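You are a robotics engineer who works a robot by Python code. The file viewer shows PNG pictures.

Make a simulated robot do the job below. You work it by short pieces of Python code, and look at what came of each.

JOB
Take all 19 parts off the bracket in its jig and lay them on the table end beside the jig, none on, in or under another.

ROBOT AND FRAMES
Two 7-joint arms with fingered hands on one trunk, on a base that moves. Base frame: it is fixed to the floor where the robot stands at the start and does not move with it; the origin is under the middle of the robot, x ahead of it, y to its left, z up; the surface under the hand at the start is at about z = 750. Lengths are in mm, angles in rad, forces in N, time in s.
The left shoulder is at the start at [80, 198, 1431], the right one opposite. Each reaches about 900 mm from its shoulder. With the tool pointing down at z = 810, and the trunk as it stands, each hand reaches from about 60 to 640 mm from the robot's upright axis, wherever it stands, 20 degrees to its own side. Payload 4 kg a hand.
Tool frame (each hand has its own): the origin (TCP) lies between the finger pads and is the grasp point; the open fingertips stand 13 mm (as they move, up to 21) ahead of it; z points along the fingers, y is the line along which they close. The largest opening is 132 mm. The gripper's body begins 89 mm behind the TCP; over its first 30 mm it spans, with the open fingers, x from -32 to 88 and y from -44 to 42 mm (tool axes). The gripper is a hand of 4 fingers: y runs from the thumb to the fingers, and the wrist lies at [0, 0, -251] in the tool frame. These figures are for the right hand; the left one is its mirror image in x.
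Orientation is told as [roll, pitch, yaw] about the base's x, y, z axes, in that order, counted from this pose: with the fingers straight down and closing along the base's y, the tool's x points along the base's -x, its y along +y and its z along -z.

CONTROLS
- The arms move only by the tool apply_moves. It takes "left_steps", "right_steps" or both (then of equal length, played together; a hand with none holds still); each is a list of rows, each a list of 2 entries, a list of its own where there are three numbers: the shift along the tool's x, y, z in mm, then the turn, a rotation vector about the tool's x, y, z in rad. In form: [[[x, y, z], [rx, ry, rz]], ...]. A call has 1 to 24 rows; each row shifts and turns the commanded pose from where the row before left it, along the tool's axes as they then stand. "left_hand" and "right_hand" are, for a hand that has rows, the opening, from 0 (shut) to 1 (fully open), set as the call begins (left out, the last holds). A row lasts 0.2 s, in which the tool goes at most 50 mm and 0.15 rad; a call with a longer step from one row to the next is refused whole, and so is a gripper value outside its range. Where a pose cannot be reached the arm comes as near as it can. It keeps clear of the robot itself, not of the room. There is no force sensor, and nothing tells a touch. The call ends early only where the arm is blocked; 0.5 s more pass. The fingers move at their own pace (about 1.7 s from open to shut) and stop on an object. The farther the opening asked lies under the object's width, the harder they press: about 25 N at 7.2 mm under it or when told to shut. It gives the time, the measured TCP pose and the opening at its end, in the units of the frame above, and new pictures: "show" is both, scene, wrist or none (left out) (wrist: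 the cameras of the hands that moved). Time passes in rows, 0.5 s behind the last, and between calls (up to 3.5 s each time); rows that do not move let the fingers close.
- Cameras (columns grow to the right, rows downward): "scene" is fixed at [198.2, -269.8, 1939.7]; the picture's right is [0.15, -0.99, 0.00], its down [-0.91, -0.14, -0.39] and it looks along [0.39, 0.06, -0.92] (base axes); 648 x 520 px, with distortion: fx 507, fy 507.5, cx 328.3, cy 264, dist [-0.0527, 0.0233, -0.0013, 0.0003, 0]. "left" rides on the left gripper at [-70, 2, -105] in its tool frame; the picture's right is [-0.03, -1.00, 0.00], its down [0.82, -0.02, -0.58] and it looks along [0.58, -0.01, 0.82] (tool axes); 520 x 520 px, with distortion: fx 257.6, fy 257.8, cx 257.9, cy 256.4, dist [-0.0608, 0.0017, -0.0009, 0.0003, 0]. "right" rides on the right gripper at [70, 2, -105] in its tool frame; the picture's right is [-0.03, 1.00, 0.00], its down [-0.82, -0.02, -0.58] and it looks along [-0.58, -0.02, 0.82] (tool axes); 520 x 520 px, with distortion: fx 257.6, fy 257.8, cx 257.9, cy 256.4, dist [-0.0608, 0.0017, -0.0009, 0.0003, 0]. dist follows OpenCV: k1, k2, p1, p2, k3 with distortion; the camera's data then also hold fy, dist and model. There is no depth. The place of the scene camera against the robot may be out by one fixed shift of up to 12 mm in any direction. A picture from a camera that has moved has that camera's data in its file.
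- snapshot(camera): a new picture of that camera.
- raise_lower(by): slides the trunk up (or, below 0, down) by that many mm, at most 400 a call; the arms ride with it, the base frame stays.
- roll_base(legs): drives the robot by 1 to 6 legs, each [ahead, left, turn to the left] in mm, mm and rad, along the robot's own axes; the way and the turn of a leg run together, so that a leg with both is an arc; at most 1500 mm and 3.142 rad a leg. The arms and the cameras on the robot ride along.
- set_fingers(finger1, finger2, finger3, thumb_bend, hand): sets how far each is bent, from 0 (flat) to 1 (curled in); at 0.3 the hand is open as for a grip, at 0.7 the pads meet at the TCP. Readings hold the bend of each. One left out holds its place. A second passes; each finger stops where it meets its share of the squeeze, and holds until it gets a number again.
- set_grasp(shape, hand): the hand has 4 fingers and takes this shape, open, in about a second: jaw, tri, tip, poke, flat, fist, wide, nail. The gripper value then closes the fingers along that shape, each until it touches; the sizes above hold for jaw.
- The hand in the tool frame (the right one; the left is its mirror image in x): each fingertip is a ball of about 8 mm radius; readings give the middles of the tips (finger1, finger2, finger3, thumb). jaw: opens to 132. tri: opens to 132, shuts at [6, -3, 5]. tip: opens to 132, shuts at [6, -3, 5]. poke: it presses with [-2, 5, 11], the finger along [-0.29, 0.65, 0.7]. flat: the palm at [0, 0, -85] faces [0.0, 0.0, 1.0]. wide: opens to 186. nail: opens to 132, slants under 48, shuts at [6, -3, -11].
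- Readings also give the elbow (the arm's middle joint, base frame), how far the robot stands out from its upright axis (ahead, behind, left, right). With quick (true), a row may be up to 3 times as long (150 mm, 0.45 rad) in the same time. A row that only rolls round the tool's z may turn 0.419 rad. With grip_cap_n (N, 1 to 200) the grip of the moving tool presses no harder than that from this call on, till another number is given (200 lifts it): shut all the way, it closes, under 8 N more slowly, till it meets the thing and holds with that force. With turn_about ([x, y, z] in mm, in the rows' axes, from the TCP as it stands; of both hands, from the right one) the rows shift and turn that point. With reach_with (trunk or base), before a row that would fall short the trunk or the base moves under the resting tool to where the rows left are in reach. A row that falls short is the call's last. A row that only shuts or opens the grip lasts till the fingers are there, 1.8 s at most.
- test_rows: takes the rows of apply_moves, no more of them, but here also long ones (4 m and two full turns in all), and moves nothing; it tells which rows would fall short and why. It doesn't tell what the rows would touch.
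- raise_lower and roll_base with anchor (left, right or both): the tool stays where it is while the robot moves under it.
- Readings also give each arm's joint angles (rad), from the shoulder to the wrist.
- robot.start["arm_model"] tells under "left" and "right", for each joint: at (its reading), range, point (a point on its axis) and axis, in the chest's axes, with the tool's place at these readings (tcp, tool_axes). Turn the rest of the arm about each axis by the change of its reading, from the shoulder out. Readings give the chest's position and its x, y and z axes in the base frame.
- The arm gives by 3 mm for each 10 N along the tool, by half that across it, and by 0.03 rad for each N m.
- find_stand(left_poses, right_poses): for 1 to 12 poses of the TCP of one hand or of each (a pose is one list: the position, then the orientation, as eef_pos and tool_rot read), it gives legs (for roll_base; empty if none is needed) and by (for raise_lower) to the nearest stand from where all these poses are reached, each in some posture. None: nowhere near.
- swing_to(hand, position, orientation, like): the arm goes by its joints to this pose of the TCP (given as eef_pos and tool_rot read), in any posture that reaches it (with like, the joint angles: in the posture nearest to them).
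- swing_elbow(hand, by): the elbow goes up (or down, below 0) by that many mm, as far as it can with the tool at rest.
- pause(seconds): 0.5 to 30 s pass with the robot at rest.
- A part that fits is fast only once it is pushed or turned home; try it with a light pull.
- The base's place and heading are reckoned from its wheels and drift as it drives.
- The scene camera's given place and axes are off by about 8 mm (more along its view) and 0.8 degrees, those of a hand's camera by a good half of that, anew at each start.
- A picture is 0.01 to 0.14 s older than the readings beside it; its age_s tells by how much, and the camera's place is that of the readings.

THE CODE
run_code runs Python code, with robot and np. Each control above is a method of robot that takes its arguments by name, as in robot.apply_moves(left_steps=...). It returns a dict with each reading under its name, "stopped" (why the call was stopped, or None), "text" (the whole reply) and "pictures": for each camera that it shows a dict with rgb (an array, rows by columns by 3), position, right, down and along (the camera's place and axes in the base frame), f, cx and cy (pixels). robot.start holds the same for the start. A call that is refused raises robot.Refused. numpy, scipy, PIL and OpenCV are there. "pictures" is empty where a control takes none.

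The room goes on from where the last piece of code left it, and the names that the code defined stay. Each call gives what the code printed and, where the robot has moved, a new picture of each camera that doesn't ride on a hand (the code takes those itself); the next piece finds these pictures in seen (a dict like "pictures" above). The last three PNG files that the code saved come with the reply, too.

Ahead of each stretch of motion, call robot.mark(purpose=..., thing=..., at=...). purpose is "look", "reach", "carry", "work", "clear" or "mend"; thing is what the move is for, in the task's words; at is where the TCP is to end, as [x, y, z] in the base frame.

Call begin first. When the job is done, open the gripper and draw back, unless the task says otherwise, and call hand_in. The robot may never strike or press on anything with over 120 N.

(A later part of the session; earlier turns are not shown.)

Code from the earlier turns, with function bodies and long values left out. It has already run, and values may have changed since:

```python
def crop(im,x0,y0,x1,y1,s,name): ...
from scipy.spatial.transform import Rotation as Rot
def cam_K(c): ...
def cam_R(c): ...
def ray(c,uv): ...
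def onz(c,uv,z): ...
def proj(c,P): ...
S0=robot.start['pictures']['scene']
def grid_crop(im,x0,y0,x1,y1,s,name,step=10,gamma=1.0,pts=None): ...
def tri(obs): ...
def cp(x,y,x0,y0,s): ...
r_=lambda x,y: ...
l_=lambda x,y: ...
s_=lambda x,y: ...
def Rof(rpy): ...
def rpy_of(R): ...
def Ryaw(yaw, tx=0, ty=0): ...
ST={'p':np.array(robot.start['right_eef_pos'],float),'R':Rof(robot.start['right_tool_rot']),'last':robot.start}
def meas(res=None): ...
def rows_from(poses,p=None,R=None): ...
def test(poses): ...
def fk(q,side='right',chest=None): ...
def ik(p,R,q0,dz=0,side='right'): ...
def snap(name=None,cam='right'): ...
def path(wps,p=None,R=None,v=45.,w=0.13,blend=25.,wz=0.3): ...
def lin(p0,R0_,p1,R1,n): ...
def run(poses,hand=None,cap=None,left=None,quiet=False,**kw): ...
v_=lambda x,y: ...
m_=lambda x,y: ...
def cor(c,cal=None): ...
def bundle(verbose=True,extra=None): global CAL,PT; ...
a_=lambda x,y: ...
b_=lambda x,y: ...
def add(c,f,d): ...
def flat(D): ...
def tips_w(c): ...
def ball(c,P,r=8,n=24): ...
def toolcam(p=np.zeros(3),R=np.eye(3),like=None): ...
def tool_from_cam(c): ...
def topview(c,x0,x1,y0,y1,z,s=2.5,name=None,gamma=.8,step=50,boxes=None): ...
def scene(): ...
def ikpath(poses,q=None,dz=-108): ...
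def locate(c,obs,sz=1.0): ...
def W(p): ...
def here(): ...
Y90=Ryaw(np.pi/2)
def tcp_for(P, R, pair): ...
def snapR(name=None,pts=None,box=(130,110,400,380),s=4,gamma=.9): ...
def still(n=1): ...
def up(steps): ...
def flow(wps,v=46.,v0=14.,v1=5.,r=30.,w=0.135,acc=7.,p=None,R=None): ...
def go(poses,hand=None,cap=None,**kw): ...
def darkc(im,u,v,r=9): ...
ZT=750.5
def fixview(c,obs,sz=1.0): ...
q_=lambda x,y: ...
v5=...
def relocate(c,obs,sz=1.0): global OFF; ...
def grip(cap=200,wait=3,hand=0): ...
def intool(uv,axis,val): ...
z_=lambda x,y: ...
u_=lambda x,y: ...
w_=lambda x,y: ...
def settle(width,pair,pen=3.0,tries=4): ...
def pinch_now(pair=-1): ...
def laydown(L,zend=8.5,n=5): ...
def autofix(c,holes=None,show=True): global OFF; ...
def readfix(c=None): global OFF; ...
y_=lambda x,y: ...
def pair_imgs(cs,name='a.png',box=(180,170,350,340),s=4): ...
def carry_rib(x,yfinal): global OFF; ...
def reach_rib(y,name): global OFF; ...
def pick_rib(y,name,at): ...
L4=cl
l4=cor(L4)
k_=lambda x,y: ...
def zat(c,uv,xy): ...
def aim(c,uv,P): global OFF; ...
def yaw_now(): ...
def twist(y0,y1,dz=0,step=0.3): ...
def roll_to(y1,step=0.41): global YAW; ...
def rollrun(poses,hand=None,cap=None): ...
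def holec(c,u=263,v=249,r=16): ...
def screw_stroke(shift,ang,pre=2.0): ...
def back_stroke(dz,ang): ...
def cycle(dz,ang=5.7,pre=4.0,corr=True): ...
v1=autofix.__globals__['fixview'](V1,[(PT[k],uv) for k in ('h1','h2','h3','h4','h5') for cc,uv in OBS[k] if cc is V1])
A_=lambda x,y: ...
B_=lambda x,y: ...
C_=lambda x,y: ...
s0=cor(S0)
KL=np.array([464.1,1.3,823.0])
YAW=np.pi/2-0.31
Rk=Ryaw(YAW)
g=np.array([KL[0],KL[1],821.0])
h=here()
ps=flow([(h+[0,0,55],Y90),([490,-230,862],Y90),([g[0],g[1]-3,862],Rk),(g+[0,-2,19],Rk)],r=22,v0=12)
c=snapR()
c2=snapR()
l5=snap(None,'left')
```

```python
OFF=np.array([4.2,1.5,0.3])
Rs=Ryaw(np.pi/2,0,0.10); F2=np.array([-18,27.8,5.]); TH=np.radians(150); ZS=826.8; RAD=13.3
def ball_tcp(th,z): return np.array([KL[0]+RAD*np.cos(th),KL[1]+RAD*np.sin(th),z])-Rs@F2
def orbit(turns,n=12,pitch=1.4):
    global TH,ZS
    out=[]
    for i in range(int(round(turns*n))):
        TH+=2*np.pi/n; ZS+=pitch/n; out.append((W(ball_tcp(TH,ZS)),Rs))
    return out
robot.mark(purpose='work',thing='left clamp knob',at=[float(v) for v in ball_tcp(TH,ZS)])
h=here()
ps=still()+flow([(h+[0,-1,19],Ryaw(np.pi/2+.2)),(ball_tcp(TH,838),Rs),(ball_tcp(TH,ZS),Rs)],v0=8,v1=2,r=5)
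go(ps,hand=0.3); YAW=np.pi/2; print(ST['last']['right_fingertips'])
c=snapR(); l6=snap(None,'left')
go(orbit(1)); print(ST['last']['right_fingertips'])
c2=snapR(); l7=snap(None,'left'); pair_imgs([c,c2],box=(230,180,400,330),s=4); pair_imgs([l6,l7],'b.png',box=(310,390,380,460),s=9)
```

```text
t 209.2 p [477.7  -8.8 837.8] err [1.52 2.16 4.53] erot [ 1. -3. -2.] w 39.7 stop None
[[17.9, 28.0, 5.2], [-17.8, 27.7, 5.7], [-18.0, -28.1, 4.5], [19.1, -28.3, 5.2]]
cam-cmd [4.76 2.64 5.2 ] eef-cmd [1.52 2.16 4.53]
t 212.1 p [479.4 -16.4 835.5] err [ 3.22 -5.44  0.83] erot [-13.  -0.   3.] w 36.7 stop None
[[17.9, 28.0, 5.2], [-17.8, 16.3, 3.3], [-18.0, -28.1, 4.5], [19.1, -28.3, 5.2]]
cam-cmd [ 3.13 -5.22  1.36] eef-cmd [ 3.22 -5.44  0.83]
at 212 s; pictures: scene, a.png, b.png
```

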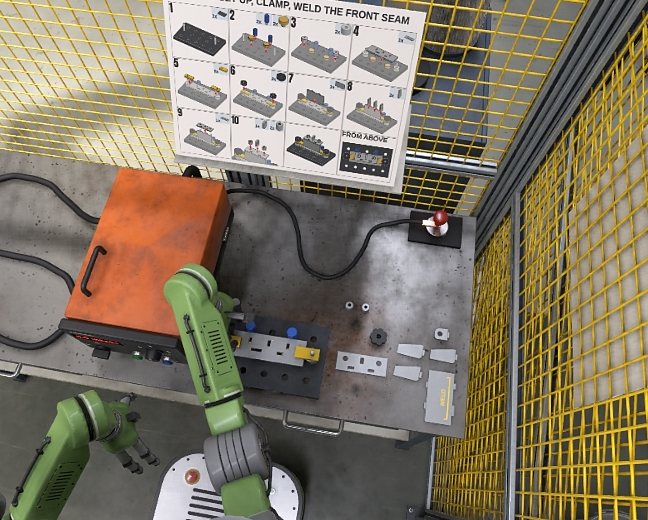

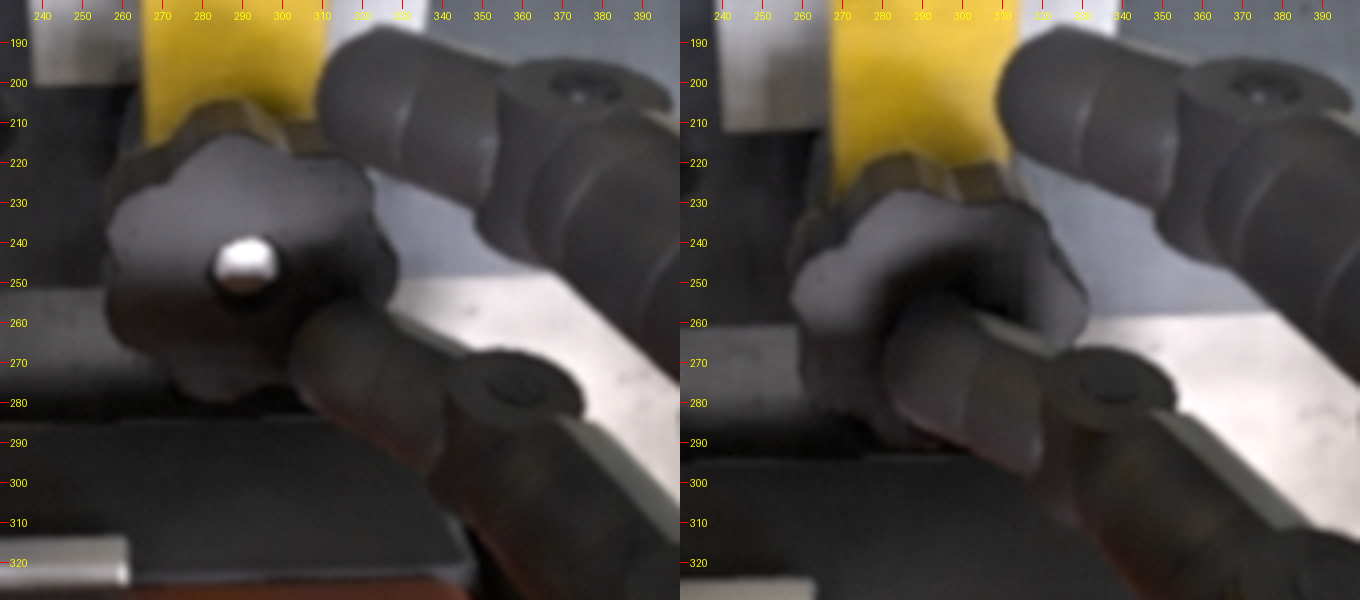

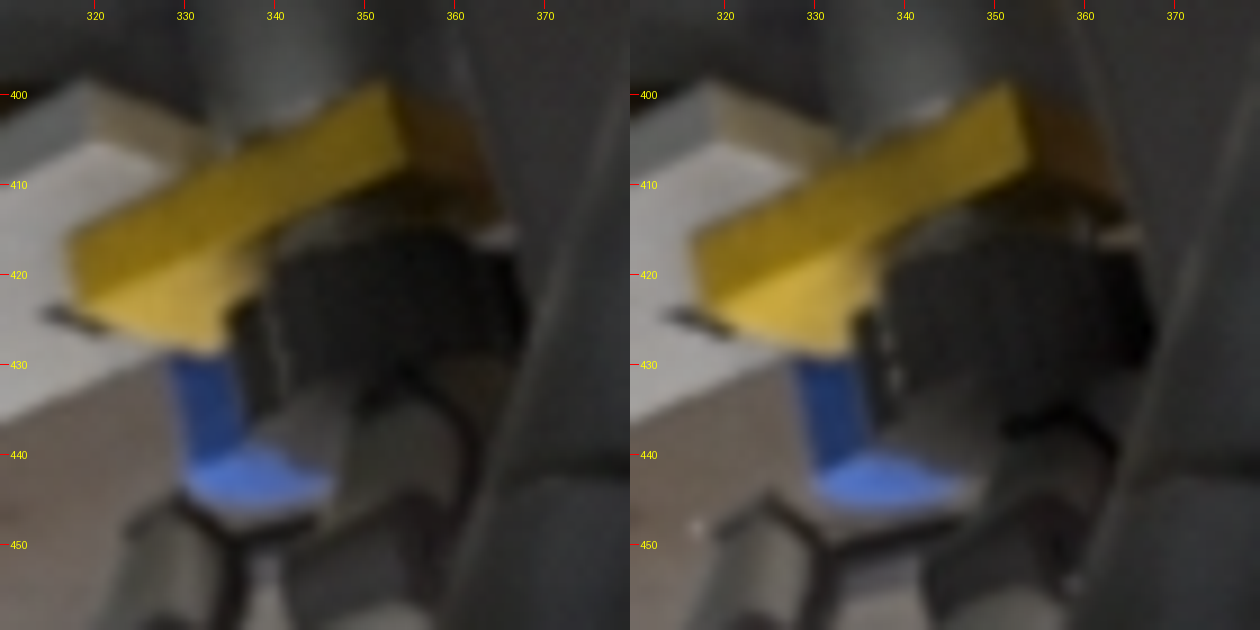

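```python
robot.mark(purpose='mend',thing='left clamp knob',at=[float(v) for v in here()+[0,-5,10]])
p=ST['p'].copy()
run([(p+[0,-4,2],Rs),(p+[0,-5,6],Rs),(p+[0,-5,11],Rs)]); print(ST['last']['right_fingertips'])
c3=snapR(); l8=snap(None,'left'); pair_imgs([c,c3],box=(230,180,400,330),s=4); pair_imgs([l6,l8],'b.png',box=(310,390,380,460),s=9)
print(darkc(l6['rgb'],355,436,7),darkc(L4['rgb'],355,436,7),darkc(l8['rgb'],355,437,7))
```

```text
t 213.3 p [479.4 -16.3 845.8] err [ 3.22 -0.34  0.13] erot [-1.  0. -3.] w 39.4 stop None
[[17.9, 28.0, 5.2], [-18.0, 28.1, 5.0], [-18.0, -28.1, 4.5], [19.1, -28.3, 5.2]]
cam-cmd [ 5.06 -0.32  0.19] eef-cmd [ 3.22 -0.34  0.13]
[355.85 432.71] [354.12 433.91] [353.49 437.36]
at 213 s; pictures: scene, a.png, b.png
```

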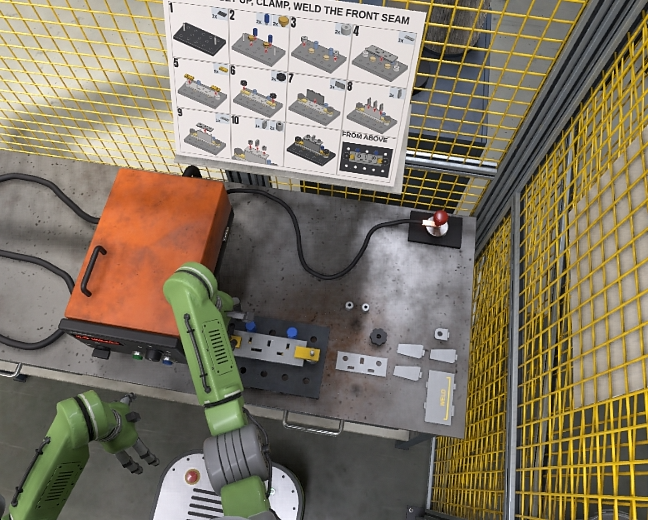

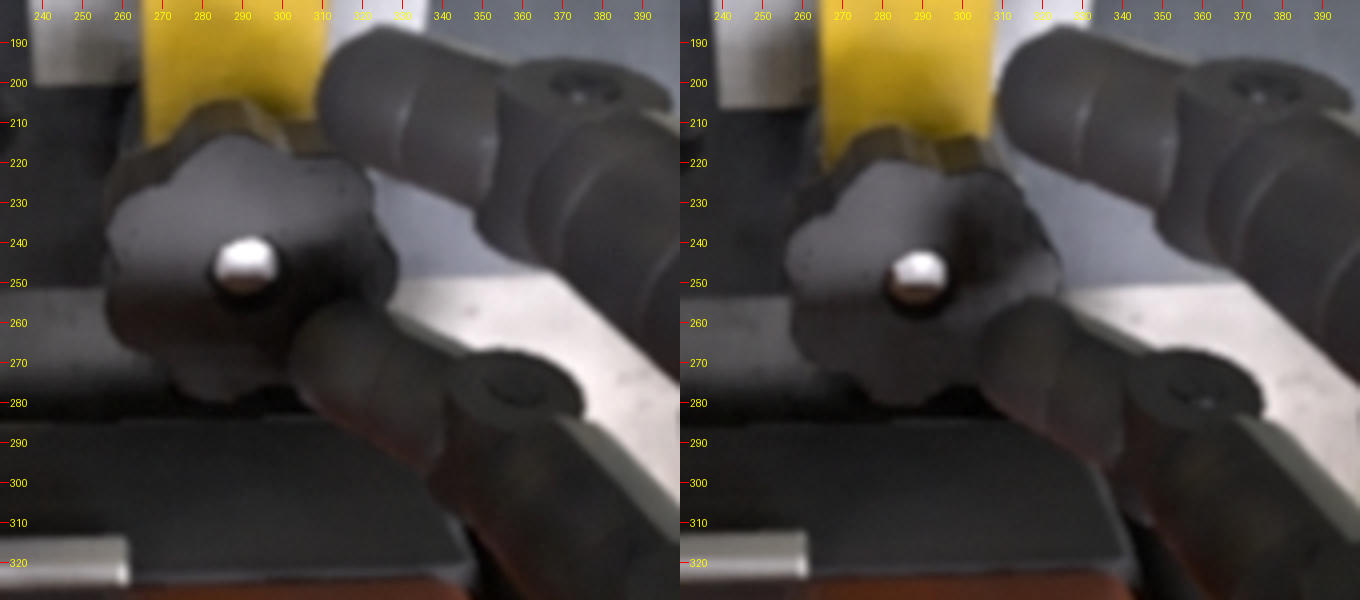

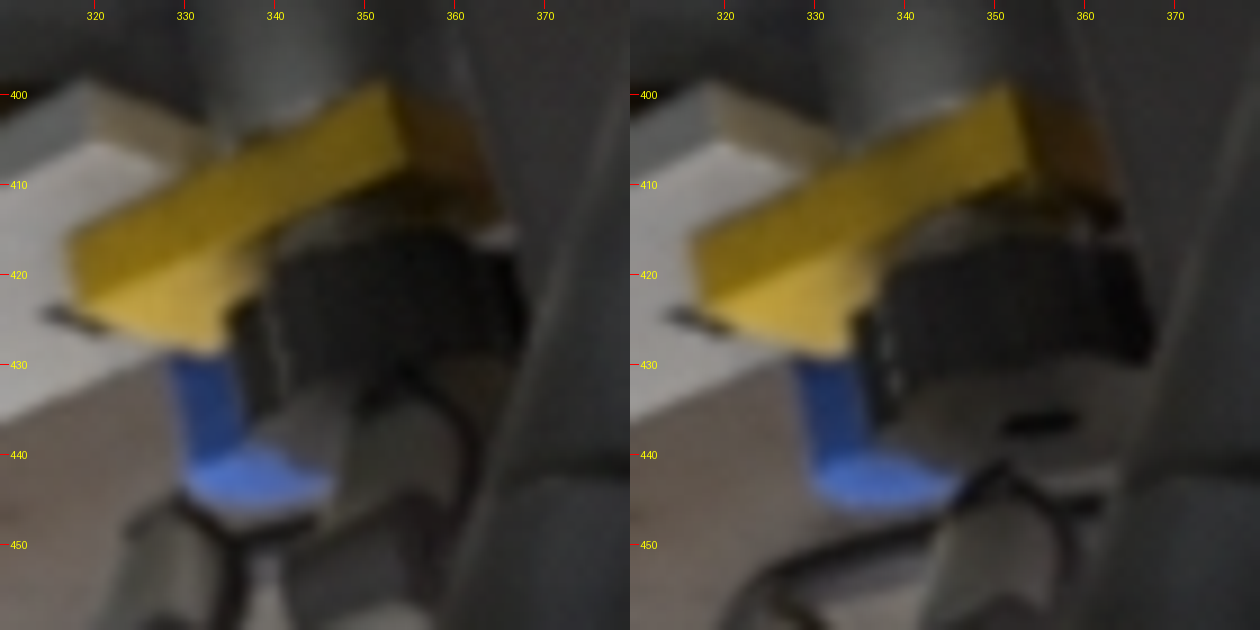

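```python
TAU=0.21; DM=0.66
def Rcone(dl): return Ryaw(np.pi/2+dl,0,-TAU)
def cone_tcp(dl,z,xy=None):
    xy=KL[:2] if xy is None else xy
    return np.array([xy[0],xy[1],z])-Rcone(dl)@[0,0,5.]
readfix(c3); print(OFF)
ZG=816.5
robot.mark(purpose='reach',thing='left clamp knob',at=[float(v) for v in cone_tcp(-DM,ZG)])
print(test([(W(cone_tcp(d_,ZG)),Rcone(d_)) for d_ in (-DM,0,DM)]))
go(flow([(cone_tcp(-DM,ZG+23)+[0,-1.5,0],Rcone(-DM))],v0=8,v1=4),hand=0.29)
c=snapR('a.png',box=(130,100,400,370)); readfix(c); print(here())
```

```text
[ 5.14 -0.08 -0.04]
every row is in reach
right fingertips at the last pose, as now bent (base frame): [[450.0, -30.0, 814.0], [429.0, -2.0, 821.0], [473.0, 32.0, 821.0], [495.0, 4.0, 814.0]]
t 214.9 p [459.8   0.1 846.1] err [1.48 1.04 1.67] erot [ 1. -6. -2.] w 37.8 stop None
cam-cmd [ 4.39 -1.12  2.36] eef-cmd [1.48 1.04 1.67]
[462.26  -0.73 846.25]
at 215 s; pictures: scene, a.png
```

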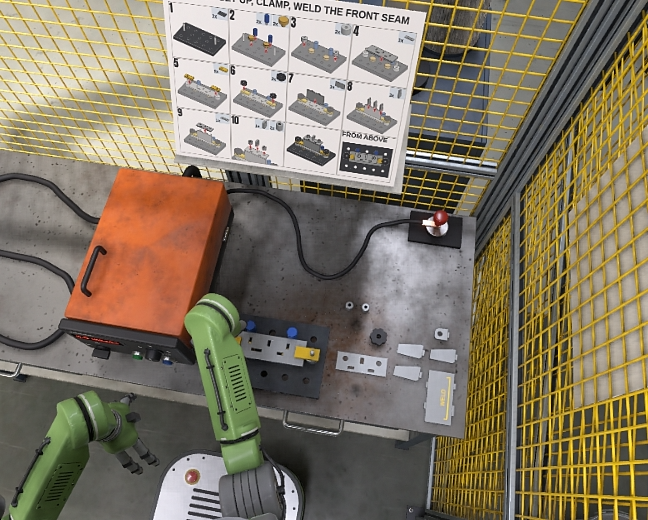

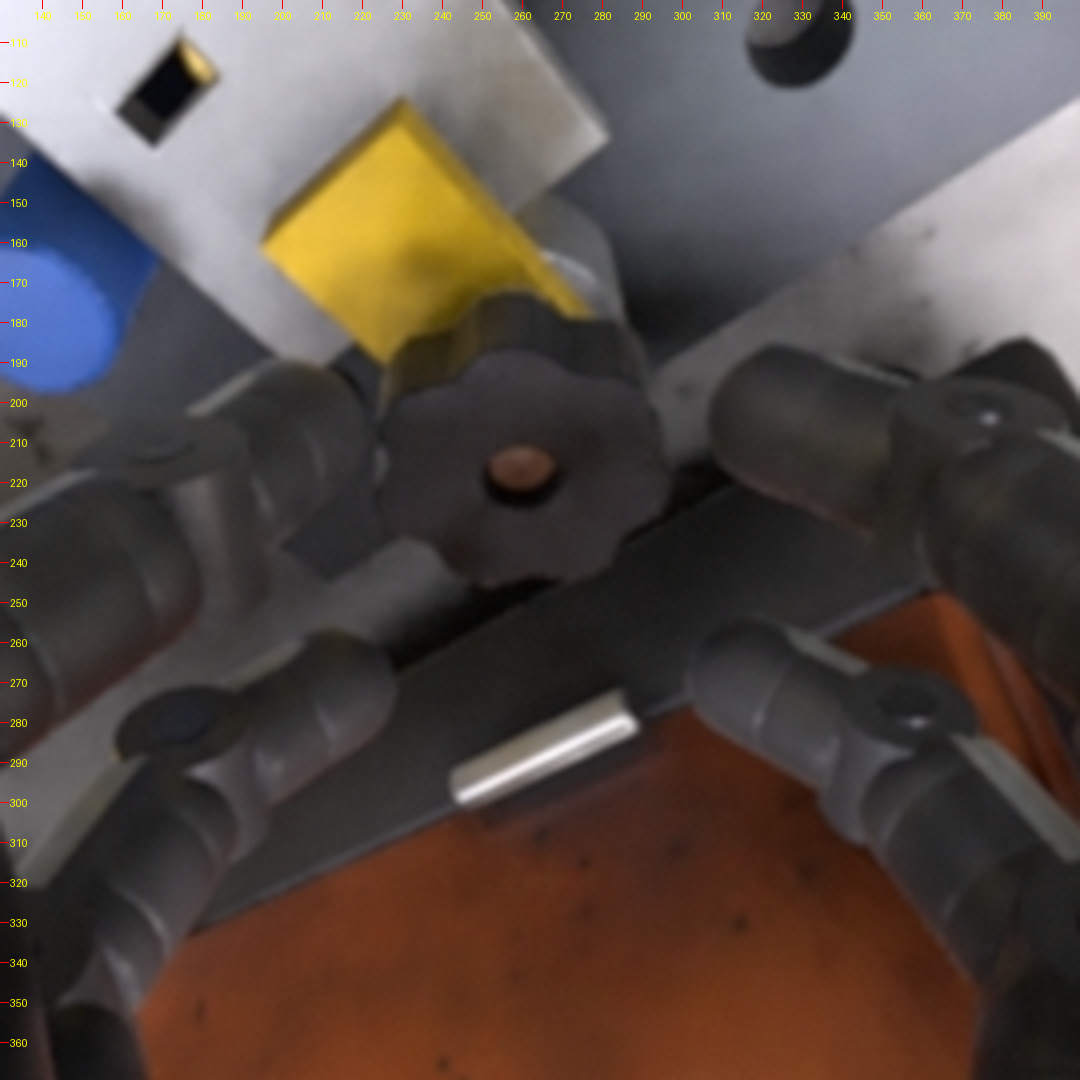

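```python
def aim2(c,uv,P,set_=True):
    global OFF
    cc=cor(toolcam(here(),ST['R'])); Q=onz(cc,[uv],P[2])[0]; e=np.array(P)-Q
    if set_: OFF=OFF+e
    return e
print(aim2(c,y_(522,476),KL+[0,0,.4]),OFF)
go(flow([(cone_tcp(-DM,ZG),Rcone(-DM))],v0=6,v1=3))
c=snapR(); print('centre err',aim2(c,holec(c,263,250),KL+[0,0,.4],False))
robot.mark(purpose='work',thing='left clamp knob',at=[float(v) for v in cone_tcp(DM,ZG)])
def cone(d0,d1,z0,z1,n=9):
    return [(W(cone_tcp(d0+(d1-d0)*t,z0+(z1-z0)*t)),Rcone(d0+(d1-d0)*t)) for t in np.arange(1,n+1)/n]
go(still(2)+cone(-DM,DM,ZG,ZG+.3),hand=0,cap=200); ZG+=.3; print(ST['last']['right_fingertips'])
c2=snapR(); l9=snap(None,'left'); pair_imgs([c,c2],box=(180,150,350,320),s=4); pair_imgs([l8,l9],'b.png',box=(310,390,380,460),s=9)
```

```text
[-0.46  1.55  0.  ] [3.48 1.76 1.82]
t 215.8 p [461.5  -2.9 820.6] err [ 1.52 -1.61  1.03] erot [-1. -3.  4.] w 37.8 stop None
cam-cmd [ 4.78 -0.99  1.29] eef-cmd [ 1.52 -1.61  1.03]
centre err [-0.37 -2.36  0.  ]
t 219.0 p [464.2  -1.4 819.5] err [ 2.94 -0.11 -0.37] erot [-4. -0.  1.] w 17.2 stop None
[[18.1, 13.0, 2.8], [-18.5, 18.5, 3.8], [-17.8, -16.6, 4.5], [20.1, -10.6, 2.8]]
cam-cmd [5.08 1.19 0.46] eef-cmd [ 2.94 -0.11 -0.37]
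at 219 s; pictures: scene, a.png, b.png
```

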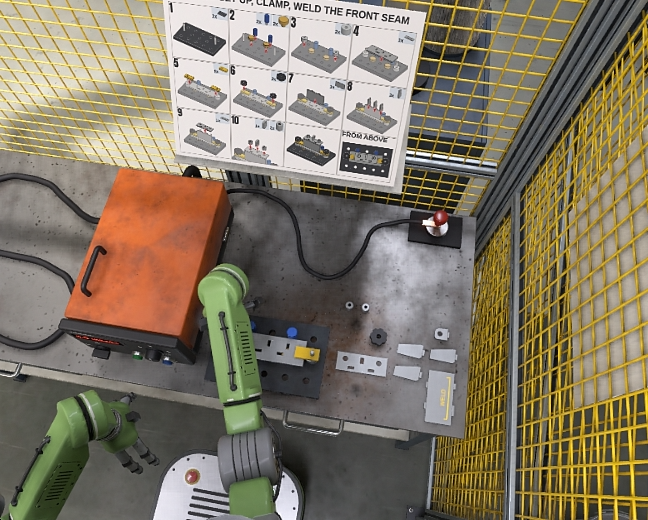

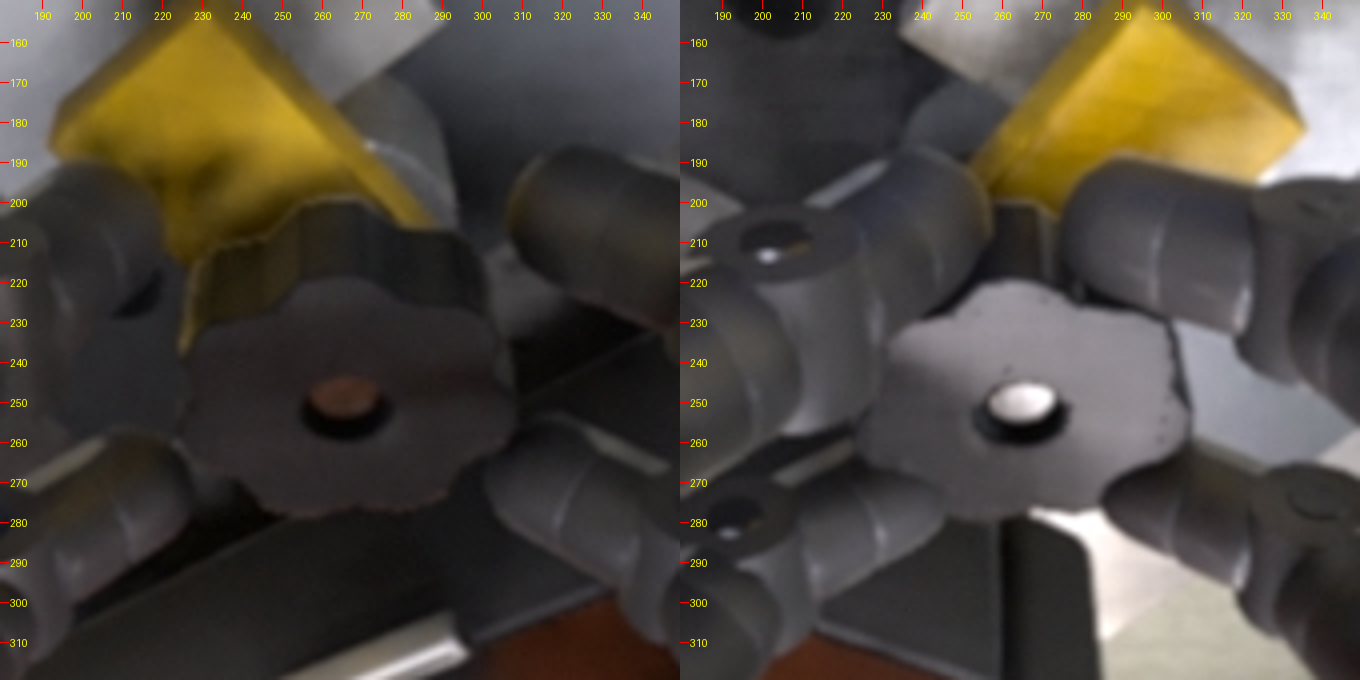

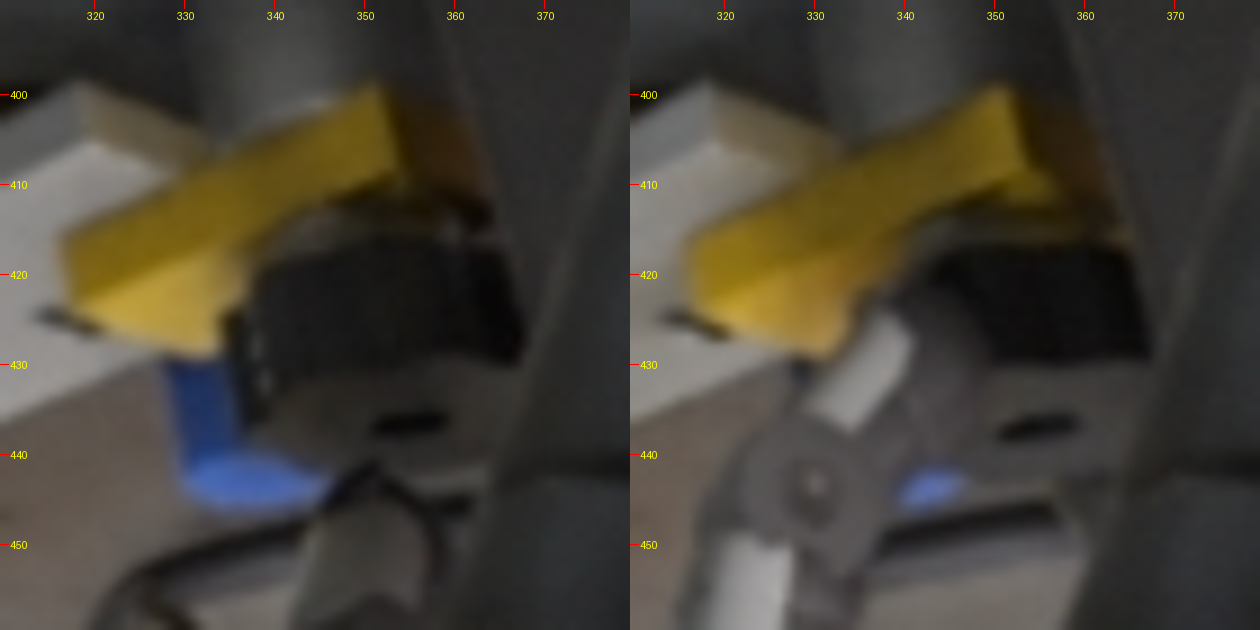

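```python
OFF=OFF+[-0.2,-1.5,0]
def slit(l,v0):
    g=l['rgb'][:,353:358].astype(float).mean((1,2)); a=int(round(v0))-3; w=g[a:a+8]; w=np.clip(np.median(g[a-1:a+10])*.9-w,0,None)
    return (w*np.arange(a,a+8)).sum()/max(w.sum(),1e-6)
kpx=(proj(l4,KL+[0,0,5])[0,1]-proj(l4,KL)[0,1])/5; s_0=slit(L4,436); sv=slit(l9,437); print(kpx,s_0,slit(l8,436.5),sv)
ncone=1
def cone_cycle(pre=0.):
    global ZG,sv,ncone
    zc=ST['p'][2]+OFF[2]+(ST['R']@[0,0,5.])[2]
    go(still()+cone(DM,-DM,min(zc,ZG+pre*.3),ZG),hand=0.28,quiet=True)
    ca=snap(); ca['kind']='R'; e=aim2(ca,holec(ca,264,252),KL+[0,0,ZG-816.5+.4],False); e0=meas()[0]-ST['p']
    go(still(2)+cone(-DM,DM,ZG+pre*.5,ZG+.31+pre),hand=0,quiet=True); ZG+=.31; ncone+=1
    cb=snap(); cb['kind']='R'; lb=snap(None,'left'); sv=slit(lb,sv+.4); p,R=meas()
    print(ncone,'t',ST['last']['time_s'],'centre',e[:2],'err open',e0,'err end',p-ST['p'],np.round(Rot.from_matrix(R@ST['R'].T).as_rotvec()*1000),'w',ST['last']['right_grip_width'],'rise',round((sv-s_0)/kpx,2))
    return ca,cb,lb
for i in range(4): ca,cb,lb=cone_cycle()
pair_imgs([ca,cb],box=(180,150,350,320),s=4); pair_imgs([l9,lb],'b.png',box=(310,390,380,460),s=9)
```

```text
0.9990001019779584 436.3428348301444 436.568695652174 436.9824658545589
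2 t 225.6 centre [-0.03 -0.35] err open [2.12 1.39 1.03] err end [1.04 0.29 0.12] [-6. -4.  3.] w 17.5 rise 0.67
3 t 232.3 centre [-1.21 -2.83] err open [ 2.52 -1.71 -0.48] err end [ 2.94 -0.51 -0.39] [-6. -2.  4.] w 18.0 rise 1.01
4 t 238.7 centre [ 1.24 -0.61] err open [ 3.52 -0.41  0.51] err end [ 3.44  0.49 -0.8 ] [-6. -2.  2.] w 17.5 rise 1.44
5 t 245.8 centre [-0.12 -2.44] err open [ 2.22 -1.61  0.3 ] err end [ 2.14 -0.91 -1.41] [-6. -2.  8.] w 18.6 rise 1.63
at 246 s; pictures: scene, a.png, b.png
```

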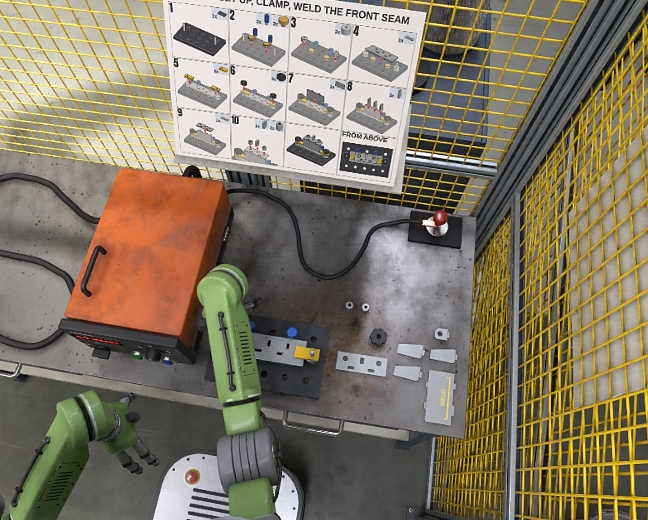

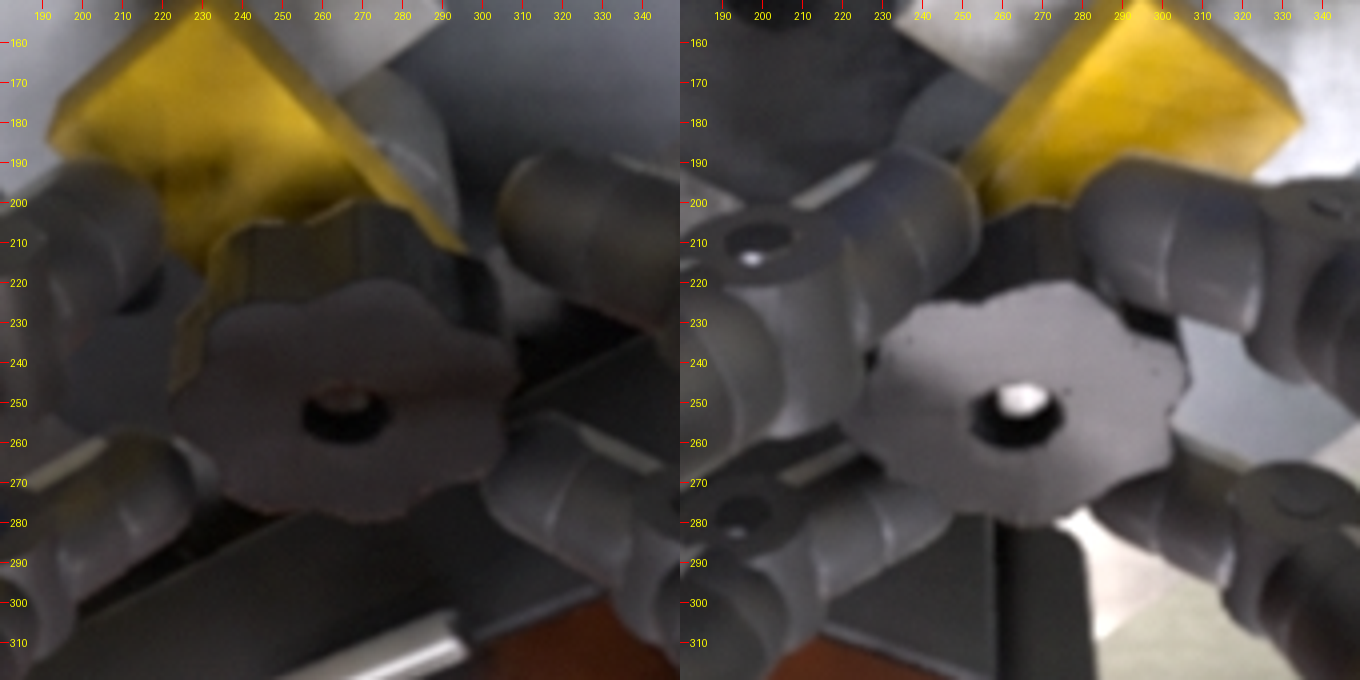

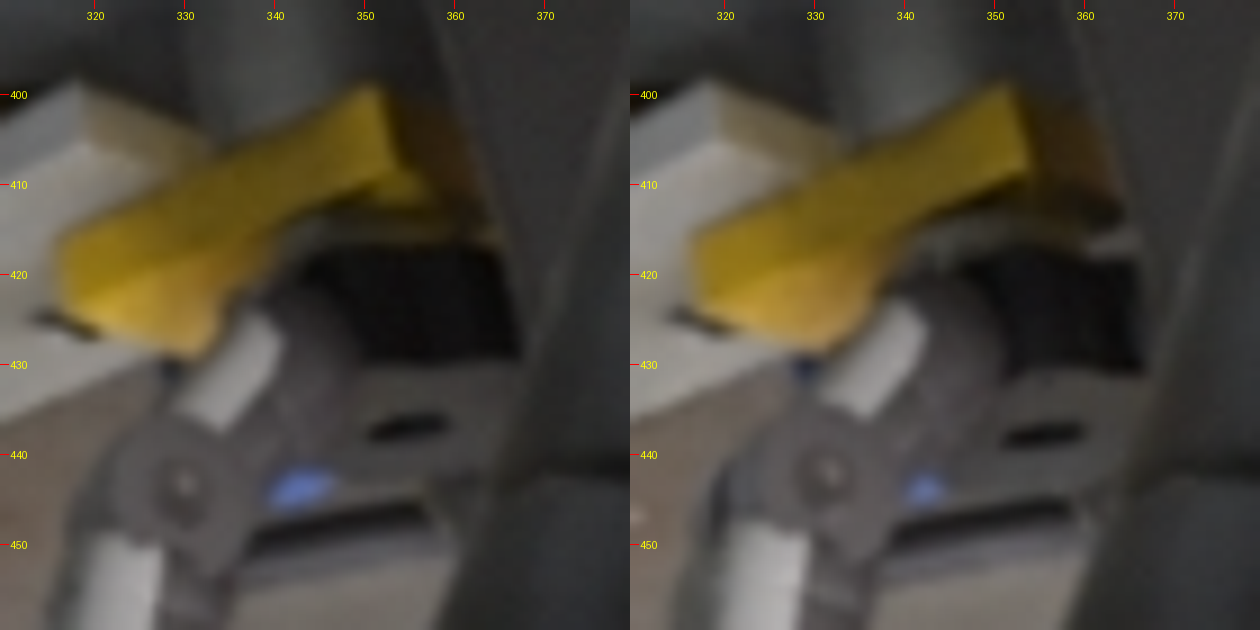

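```python
OFF=OFF+[0,-0.9,-0.8]
l_prev=lb
for i in range(8):
    s_prev=sv
    ca,cb,lb=cone_cycle()
    if np.abs(meas()[0]-ST['p']-[2.5,0,-.3]).max()>3.5 or ST['last']['right_grip_width']<10: print('check'); break
pair_imgs([ca,cb],box=(180,150,350,320),s=4); pair_imgs([l_prev,lb],'b.png',box=(310,390,380,460),s=9)
```

```text
6 t 252.6 centre [0.12 0.11] err open [ 3.32 -0.31 -2.41] err end [ 0.94 -0.91 -2.32] [-10.  -2.   1.] w 18.4 rise 1.81
7 t 259.1 centre [-1.5  -1.73] err open [ 1.52 -0.31 -1.22] err end [ 2.44 -1.01 -3.93] [-7. -6.  1.] w 19.0 rise 2.44
check
at 259 s; pictures: scene, a.png, b.png
```

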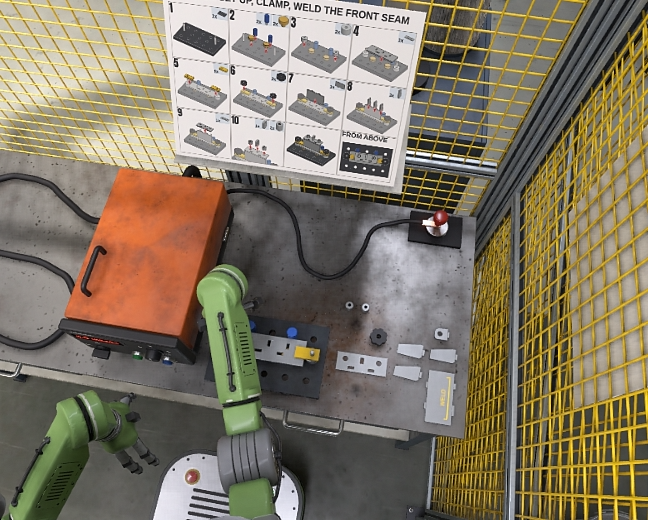

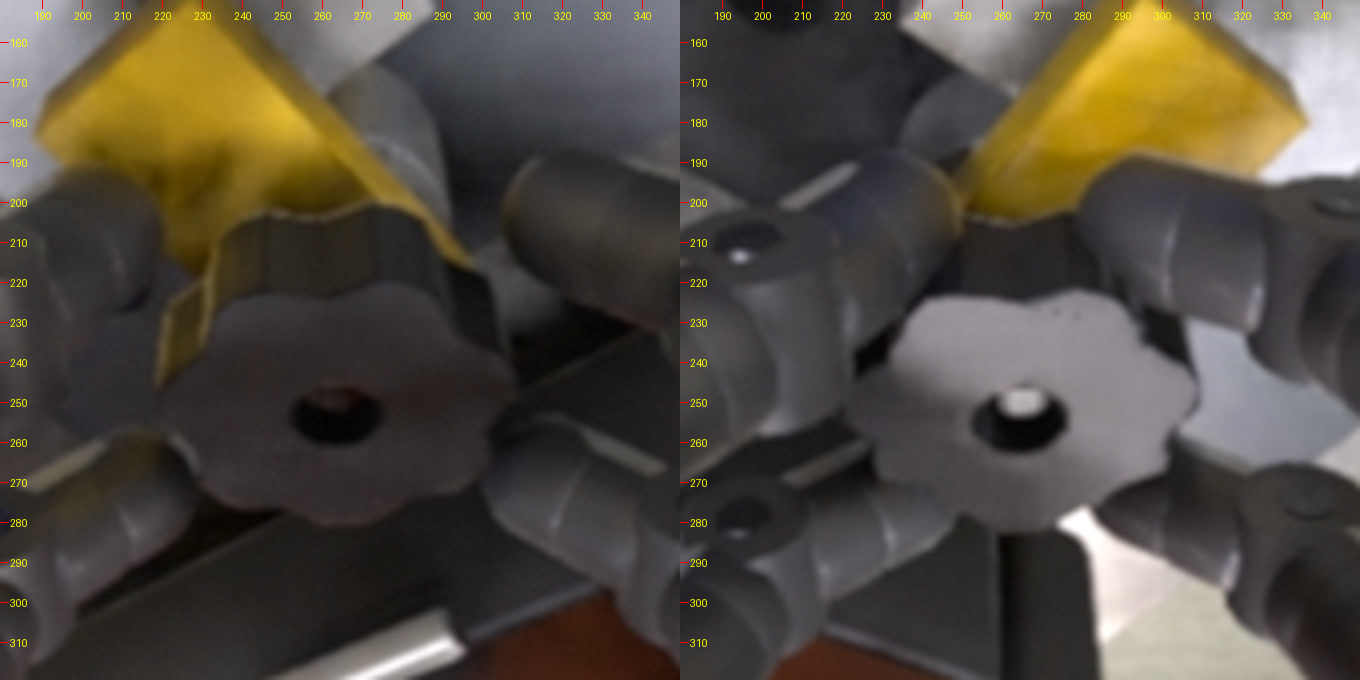

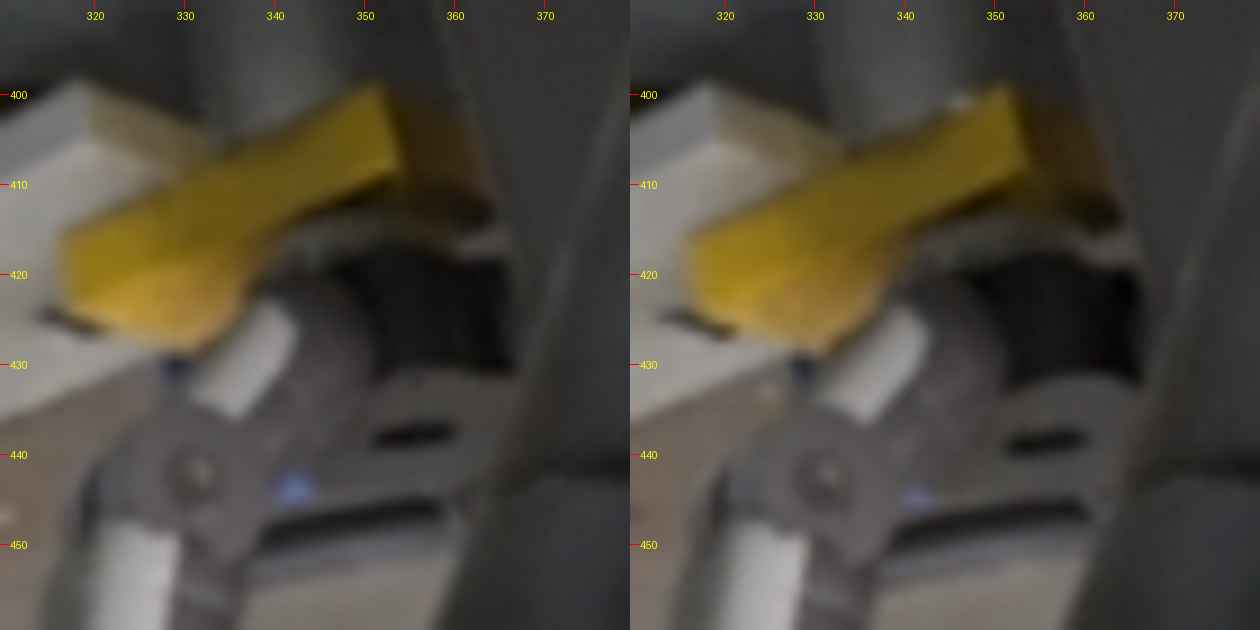

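```python
def cone_cycle(pre=0.):
    global ZG,sv,ncone,OFF
    zc=ST['p'][2]+OFF[2]+(ST['R']@[0,0,5.])[2]
    go(still()+cone(DM,-DM,min(zc,ZG+pre*.3),ZG),hand=0.29,quiet=True)
    ca=snap(); ca['kind']='R'; e0=meas()[0]-ST['p']
    mz=(e0[2]-.4+(tool_from_cam(ca)[0]-ST['p'])[2])/2; OFF[2]+=0.6*(mz-OFF[2])
    e=aim2(ca,holec(ca,264,252),KL+[0,0,ZG-816.5+.4],False)
    if np.linalg.norm(e)<5: OFF[:2]+=0.35*e[:2]
    p0=[(W(cone_tcp(-DM,ZG)),Rcone(-DM))]
    go(p0*2+cone(-DM,DM,ZG+pre*.5,ZG+.31+pre),hand=0,quiet=True); ZG+=.31; ncone+=1
    cb=snap(); cb['kind']='R'; lb=snap(None,'left'); sv=slit(lb,sv+.4); p,R=meas()
    print(ncone,'t',ST['last']['time_s'],'centre',e[:2],'OFF',OFF,'err end',p-ST['p'],np.round(Rot.from_matrix(R@ST['R'].T).as_rotvec()*1000),'w',ST['last']['right_grip_width'],'rise',round((sv-s_0)/kpx,2))
    return ca,cb,lb
OFF[2]=-1.5
l_prev=lb
for i in range(6):
    ca,cb,lb=cone_cycle()
    if np.abs(meas()[0]+[2,.5,-.4]-here()).max()>4.5 or ST['last']['right_grip_width']<10: print('check'); break
pair_imgs([ca,cb],box=(180,150,350,320),s=4); pair_imgs([l_prev,lb],'b.png',box=(310,390,380,460),s=9)
```

```text
8 t 265.0 centre [ 0.4  -0.47] OFF [ 3.42 -0.8  -0.53] err end [ 2.08 -1.38 -3.99] [-6.  3.  7.] w 18.6 rise 2.47
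9 t 271.7 centre [0.6  0.84] OFF [ 3.63 -0.5  -1.32] err end [ 2.79 -0.58 -2.49] [-5. -3. -1.] w 18.7 rise 3.08
10 t 278.2 centre [0.75 0.21] OFF [ 3.89 -0.43 -1.21] err end [ 3.55 -2.11 -2.29] [-3. -2.  0.] w 17.8 rise 3.08
11 t 284.6 centre [ 1.19 -0.75] OFF [ 4.31 -0.69 -1.65] err end [ 4.47 -1.57 -3.74] [-7. -3.  1.] w 15.7 rise 3.7
12 t 290.6 centre [-0.1  -0.96] OFF [ 4.27 -1.03 -2.78] err end [ 3.94 -2.3  -2.58] [-4. -4.  4.] w 20.1 rise 3.86
13 t 296.5 centre [-0.14 -0.68] OFF [ 4.22 -1.27 -1.78] err end [ 3.29 -3.64 -3.29] [-10. -10.   4.] w 16.6 rise 4.06
at 297 s; pictures: scene, a.png, b.png
```

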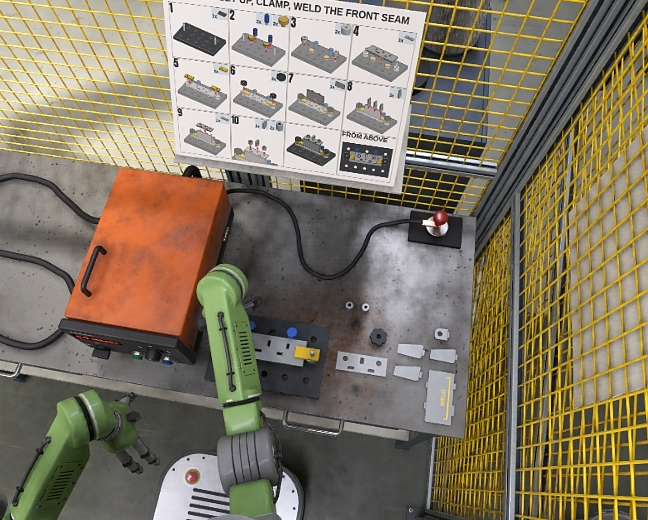

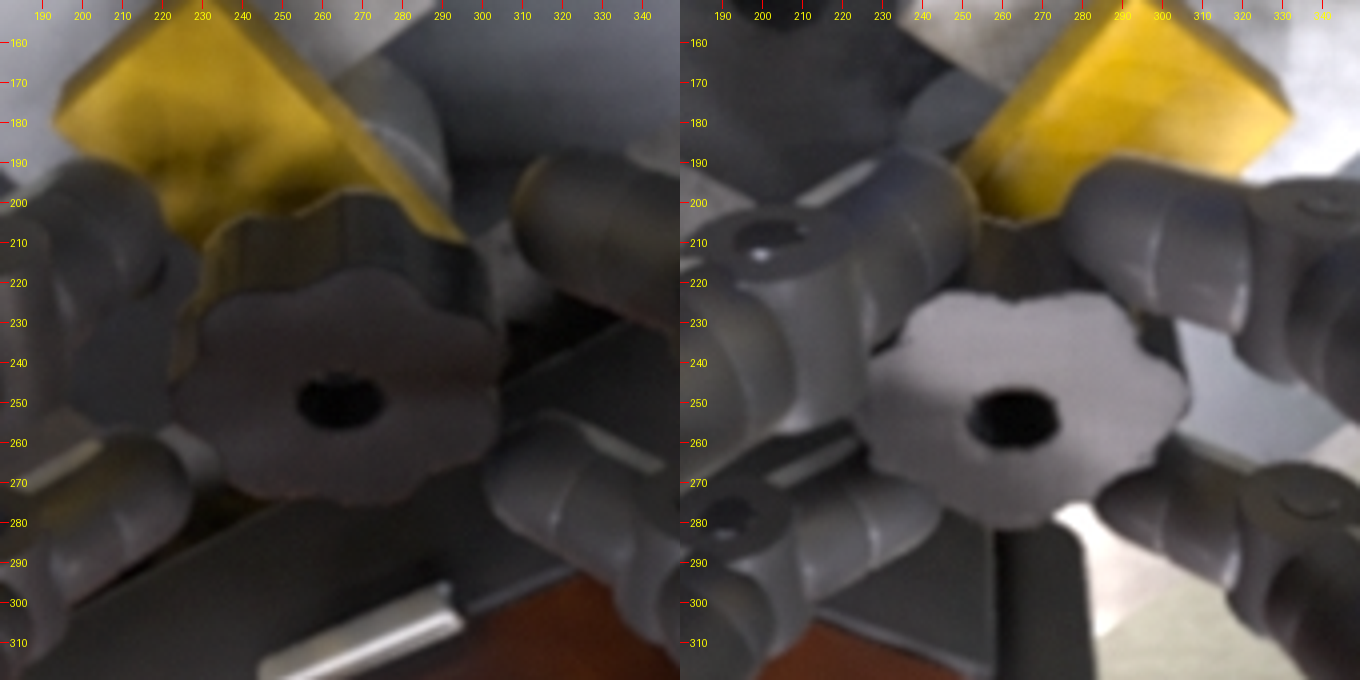

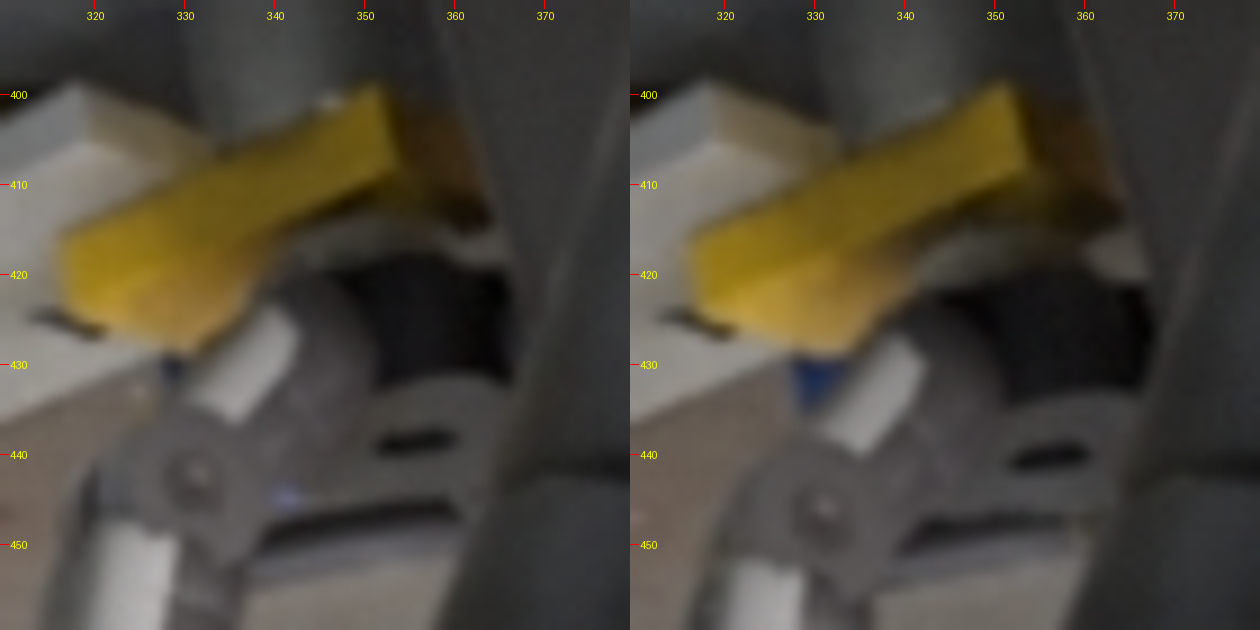

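```python
def slit(l,v0):
    g=l['rgb'][:,353:358].astype(float).mean((1,2)); a=int(round(v0))-2; k=a+int(np.argmin(g[a:a+7])); w=np.clip(min(g[k-3],g[k+3])*.95-g[k-2:k+3],0,None)
    return (w*np.arange(k-2,k+3)).sum()/max(w.sum(),1e-6)
sv=slit(lb,sv); print(sv-s_0)
for i in range(6):
    l_prev=lb; s_prev=sv
    ca,cb,lb=cone_cycle(pre=3.0)
    if sv-s_prev>1.1 or ST['last']['right_grip_width']<10 or np.abs((meas()[0]+[2,.5,-.4]-here())[:2]).max()>4.5: print('stop'); break
pair_imgs([ca,cb],box=(180,150,350,320),s=4); pair_imgs([l_prev,lb],'b.png',box=(310,390,380,460),s=9)
```

```text
4.066838351001934
14 t 303.0 centre [-0.1  -0.13] OFF [ 4.19 -1.31 -2.18] err end [ 2.35 -4.39 -6.7 ] [-8.  2. -3.] w 17.1 rise 4.42
15 t 309.4 centre [-0.39 -0.09] OFF [ 4.05 -1.34 -2.09] err end [ 2.21 -2.82 -2.82] [-3. -1.  0.] w 17.8 rise -436.78
Traceback (most recent call last):
  File "code81", line 8, in <module>
    ca,cb,lb=cone_cycle(pre=3.0)
             ~~~~~~~~~~^^^^^^^^^
  File "code80", line 12, in cone_cycle
    cb=snap(); cb['kind']='R'; lb=snap(None,'left'); sv=slit(lb,sv+.4); p,R=meas()
                                                        ~~~~^^^^^^^^^^
  File "code81", line 3, in slit
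    g=l['rgb'][:,353:358].astype(float).mean((1,2)); a=int(round(v0))-2; k=a+int(np.argmin(g[a:a+7])); w=np.clip(min(g[k-3],g[k+3])*.95-g[k-2:k+3],0,None)
                                                                                 ~~~~~~~~~^^^^^^^^^^
ValueError: attempt to get argmin of an empty sequence
at 316 s; pictures: scene
```

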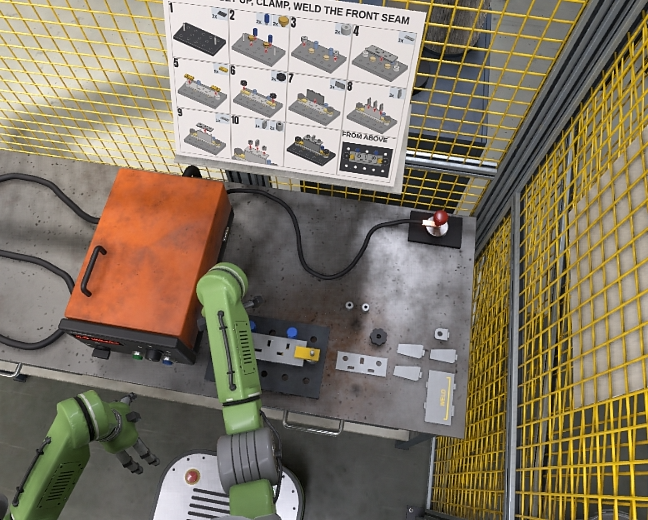

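```python
cb=snapR(); l10=snap(None,'left'); print(ST['last']['right_fingertips'],ST['last']['right_grip_width'],here(),ZG)
pair_imgs([ca,cb],box=(180,150,350,320),s=4); pair_imgs([lb,l10],'b.png',box=(310,390,380,460),s=9)
```

```text
cam-cmd [ 4.28 -2.24 -3.81] eef-cmd [ 3.22 -1.58 -3.11]
[[17.3, 11.2, 2.1], [-18.1, 14.0, 4.6], [-17.8, -16.8, 4.1], [20.6, -9.1, 2.9]] 16.2 [464.74   0.48 829.34] 821.4499999999991
at 316 s; pictures: a.png, b.png
```

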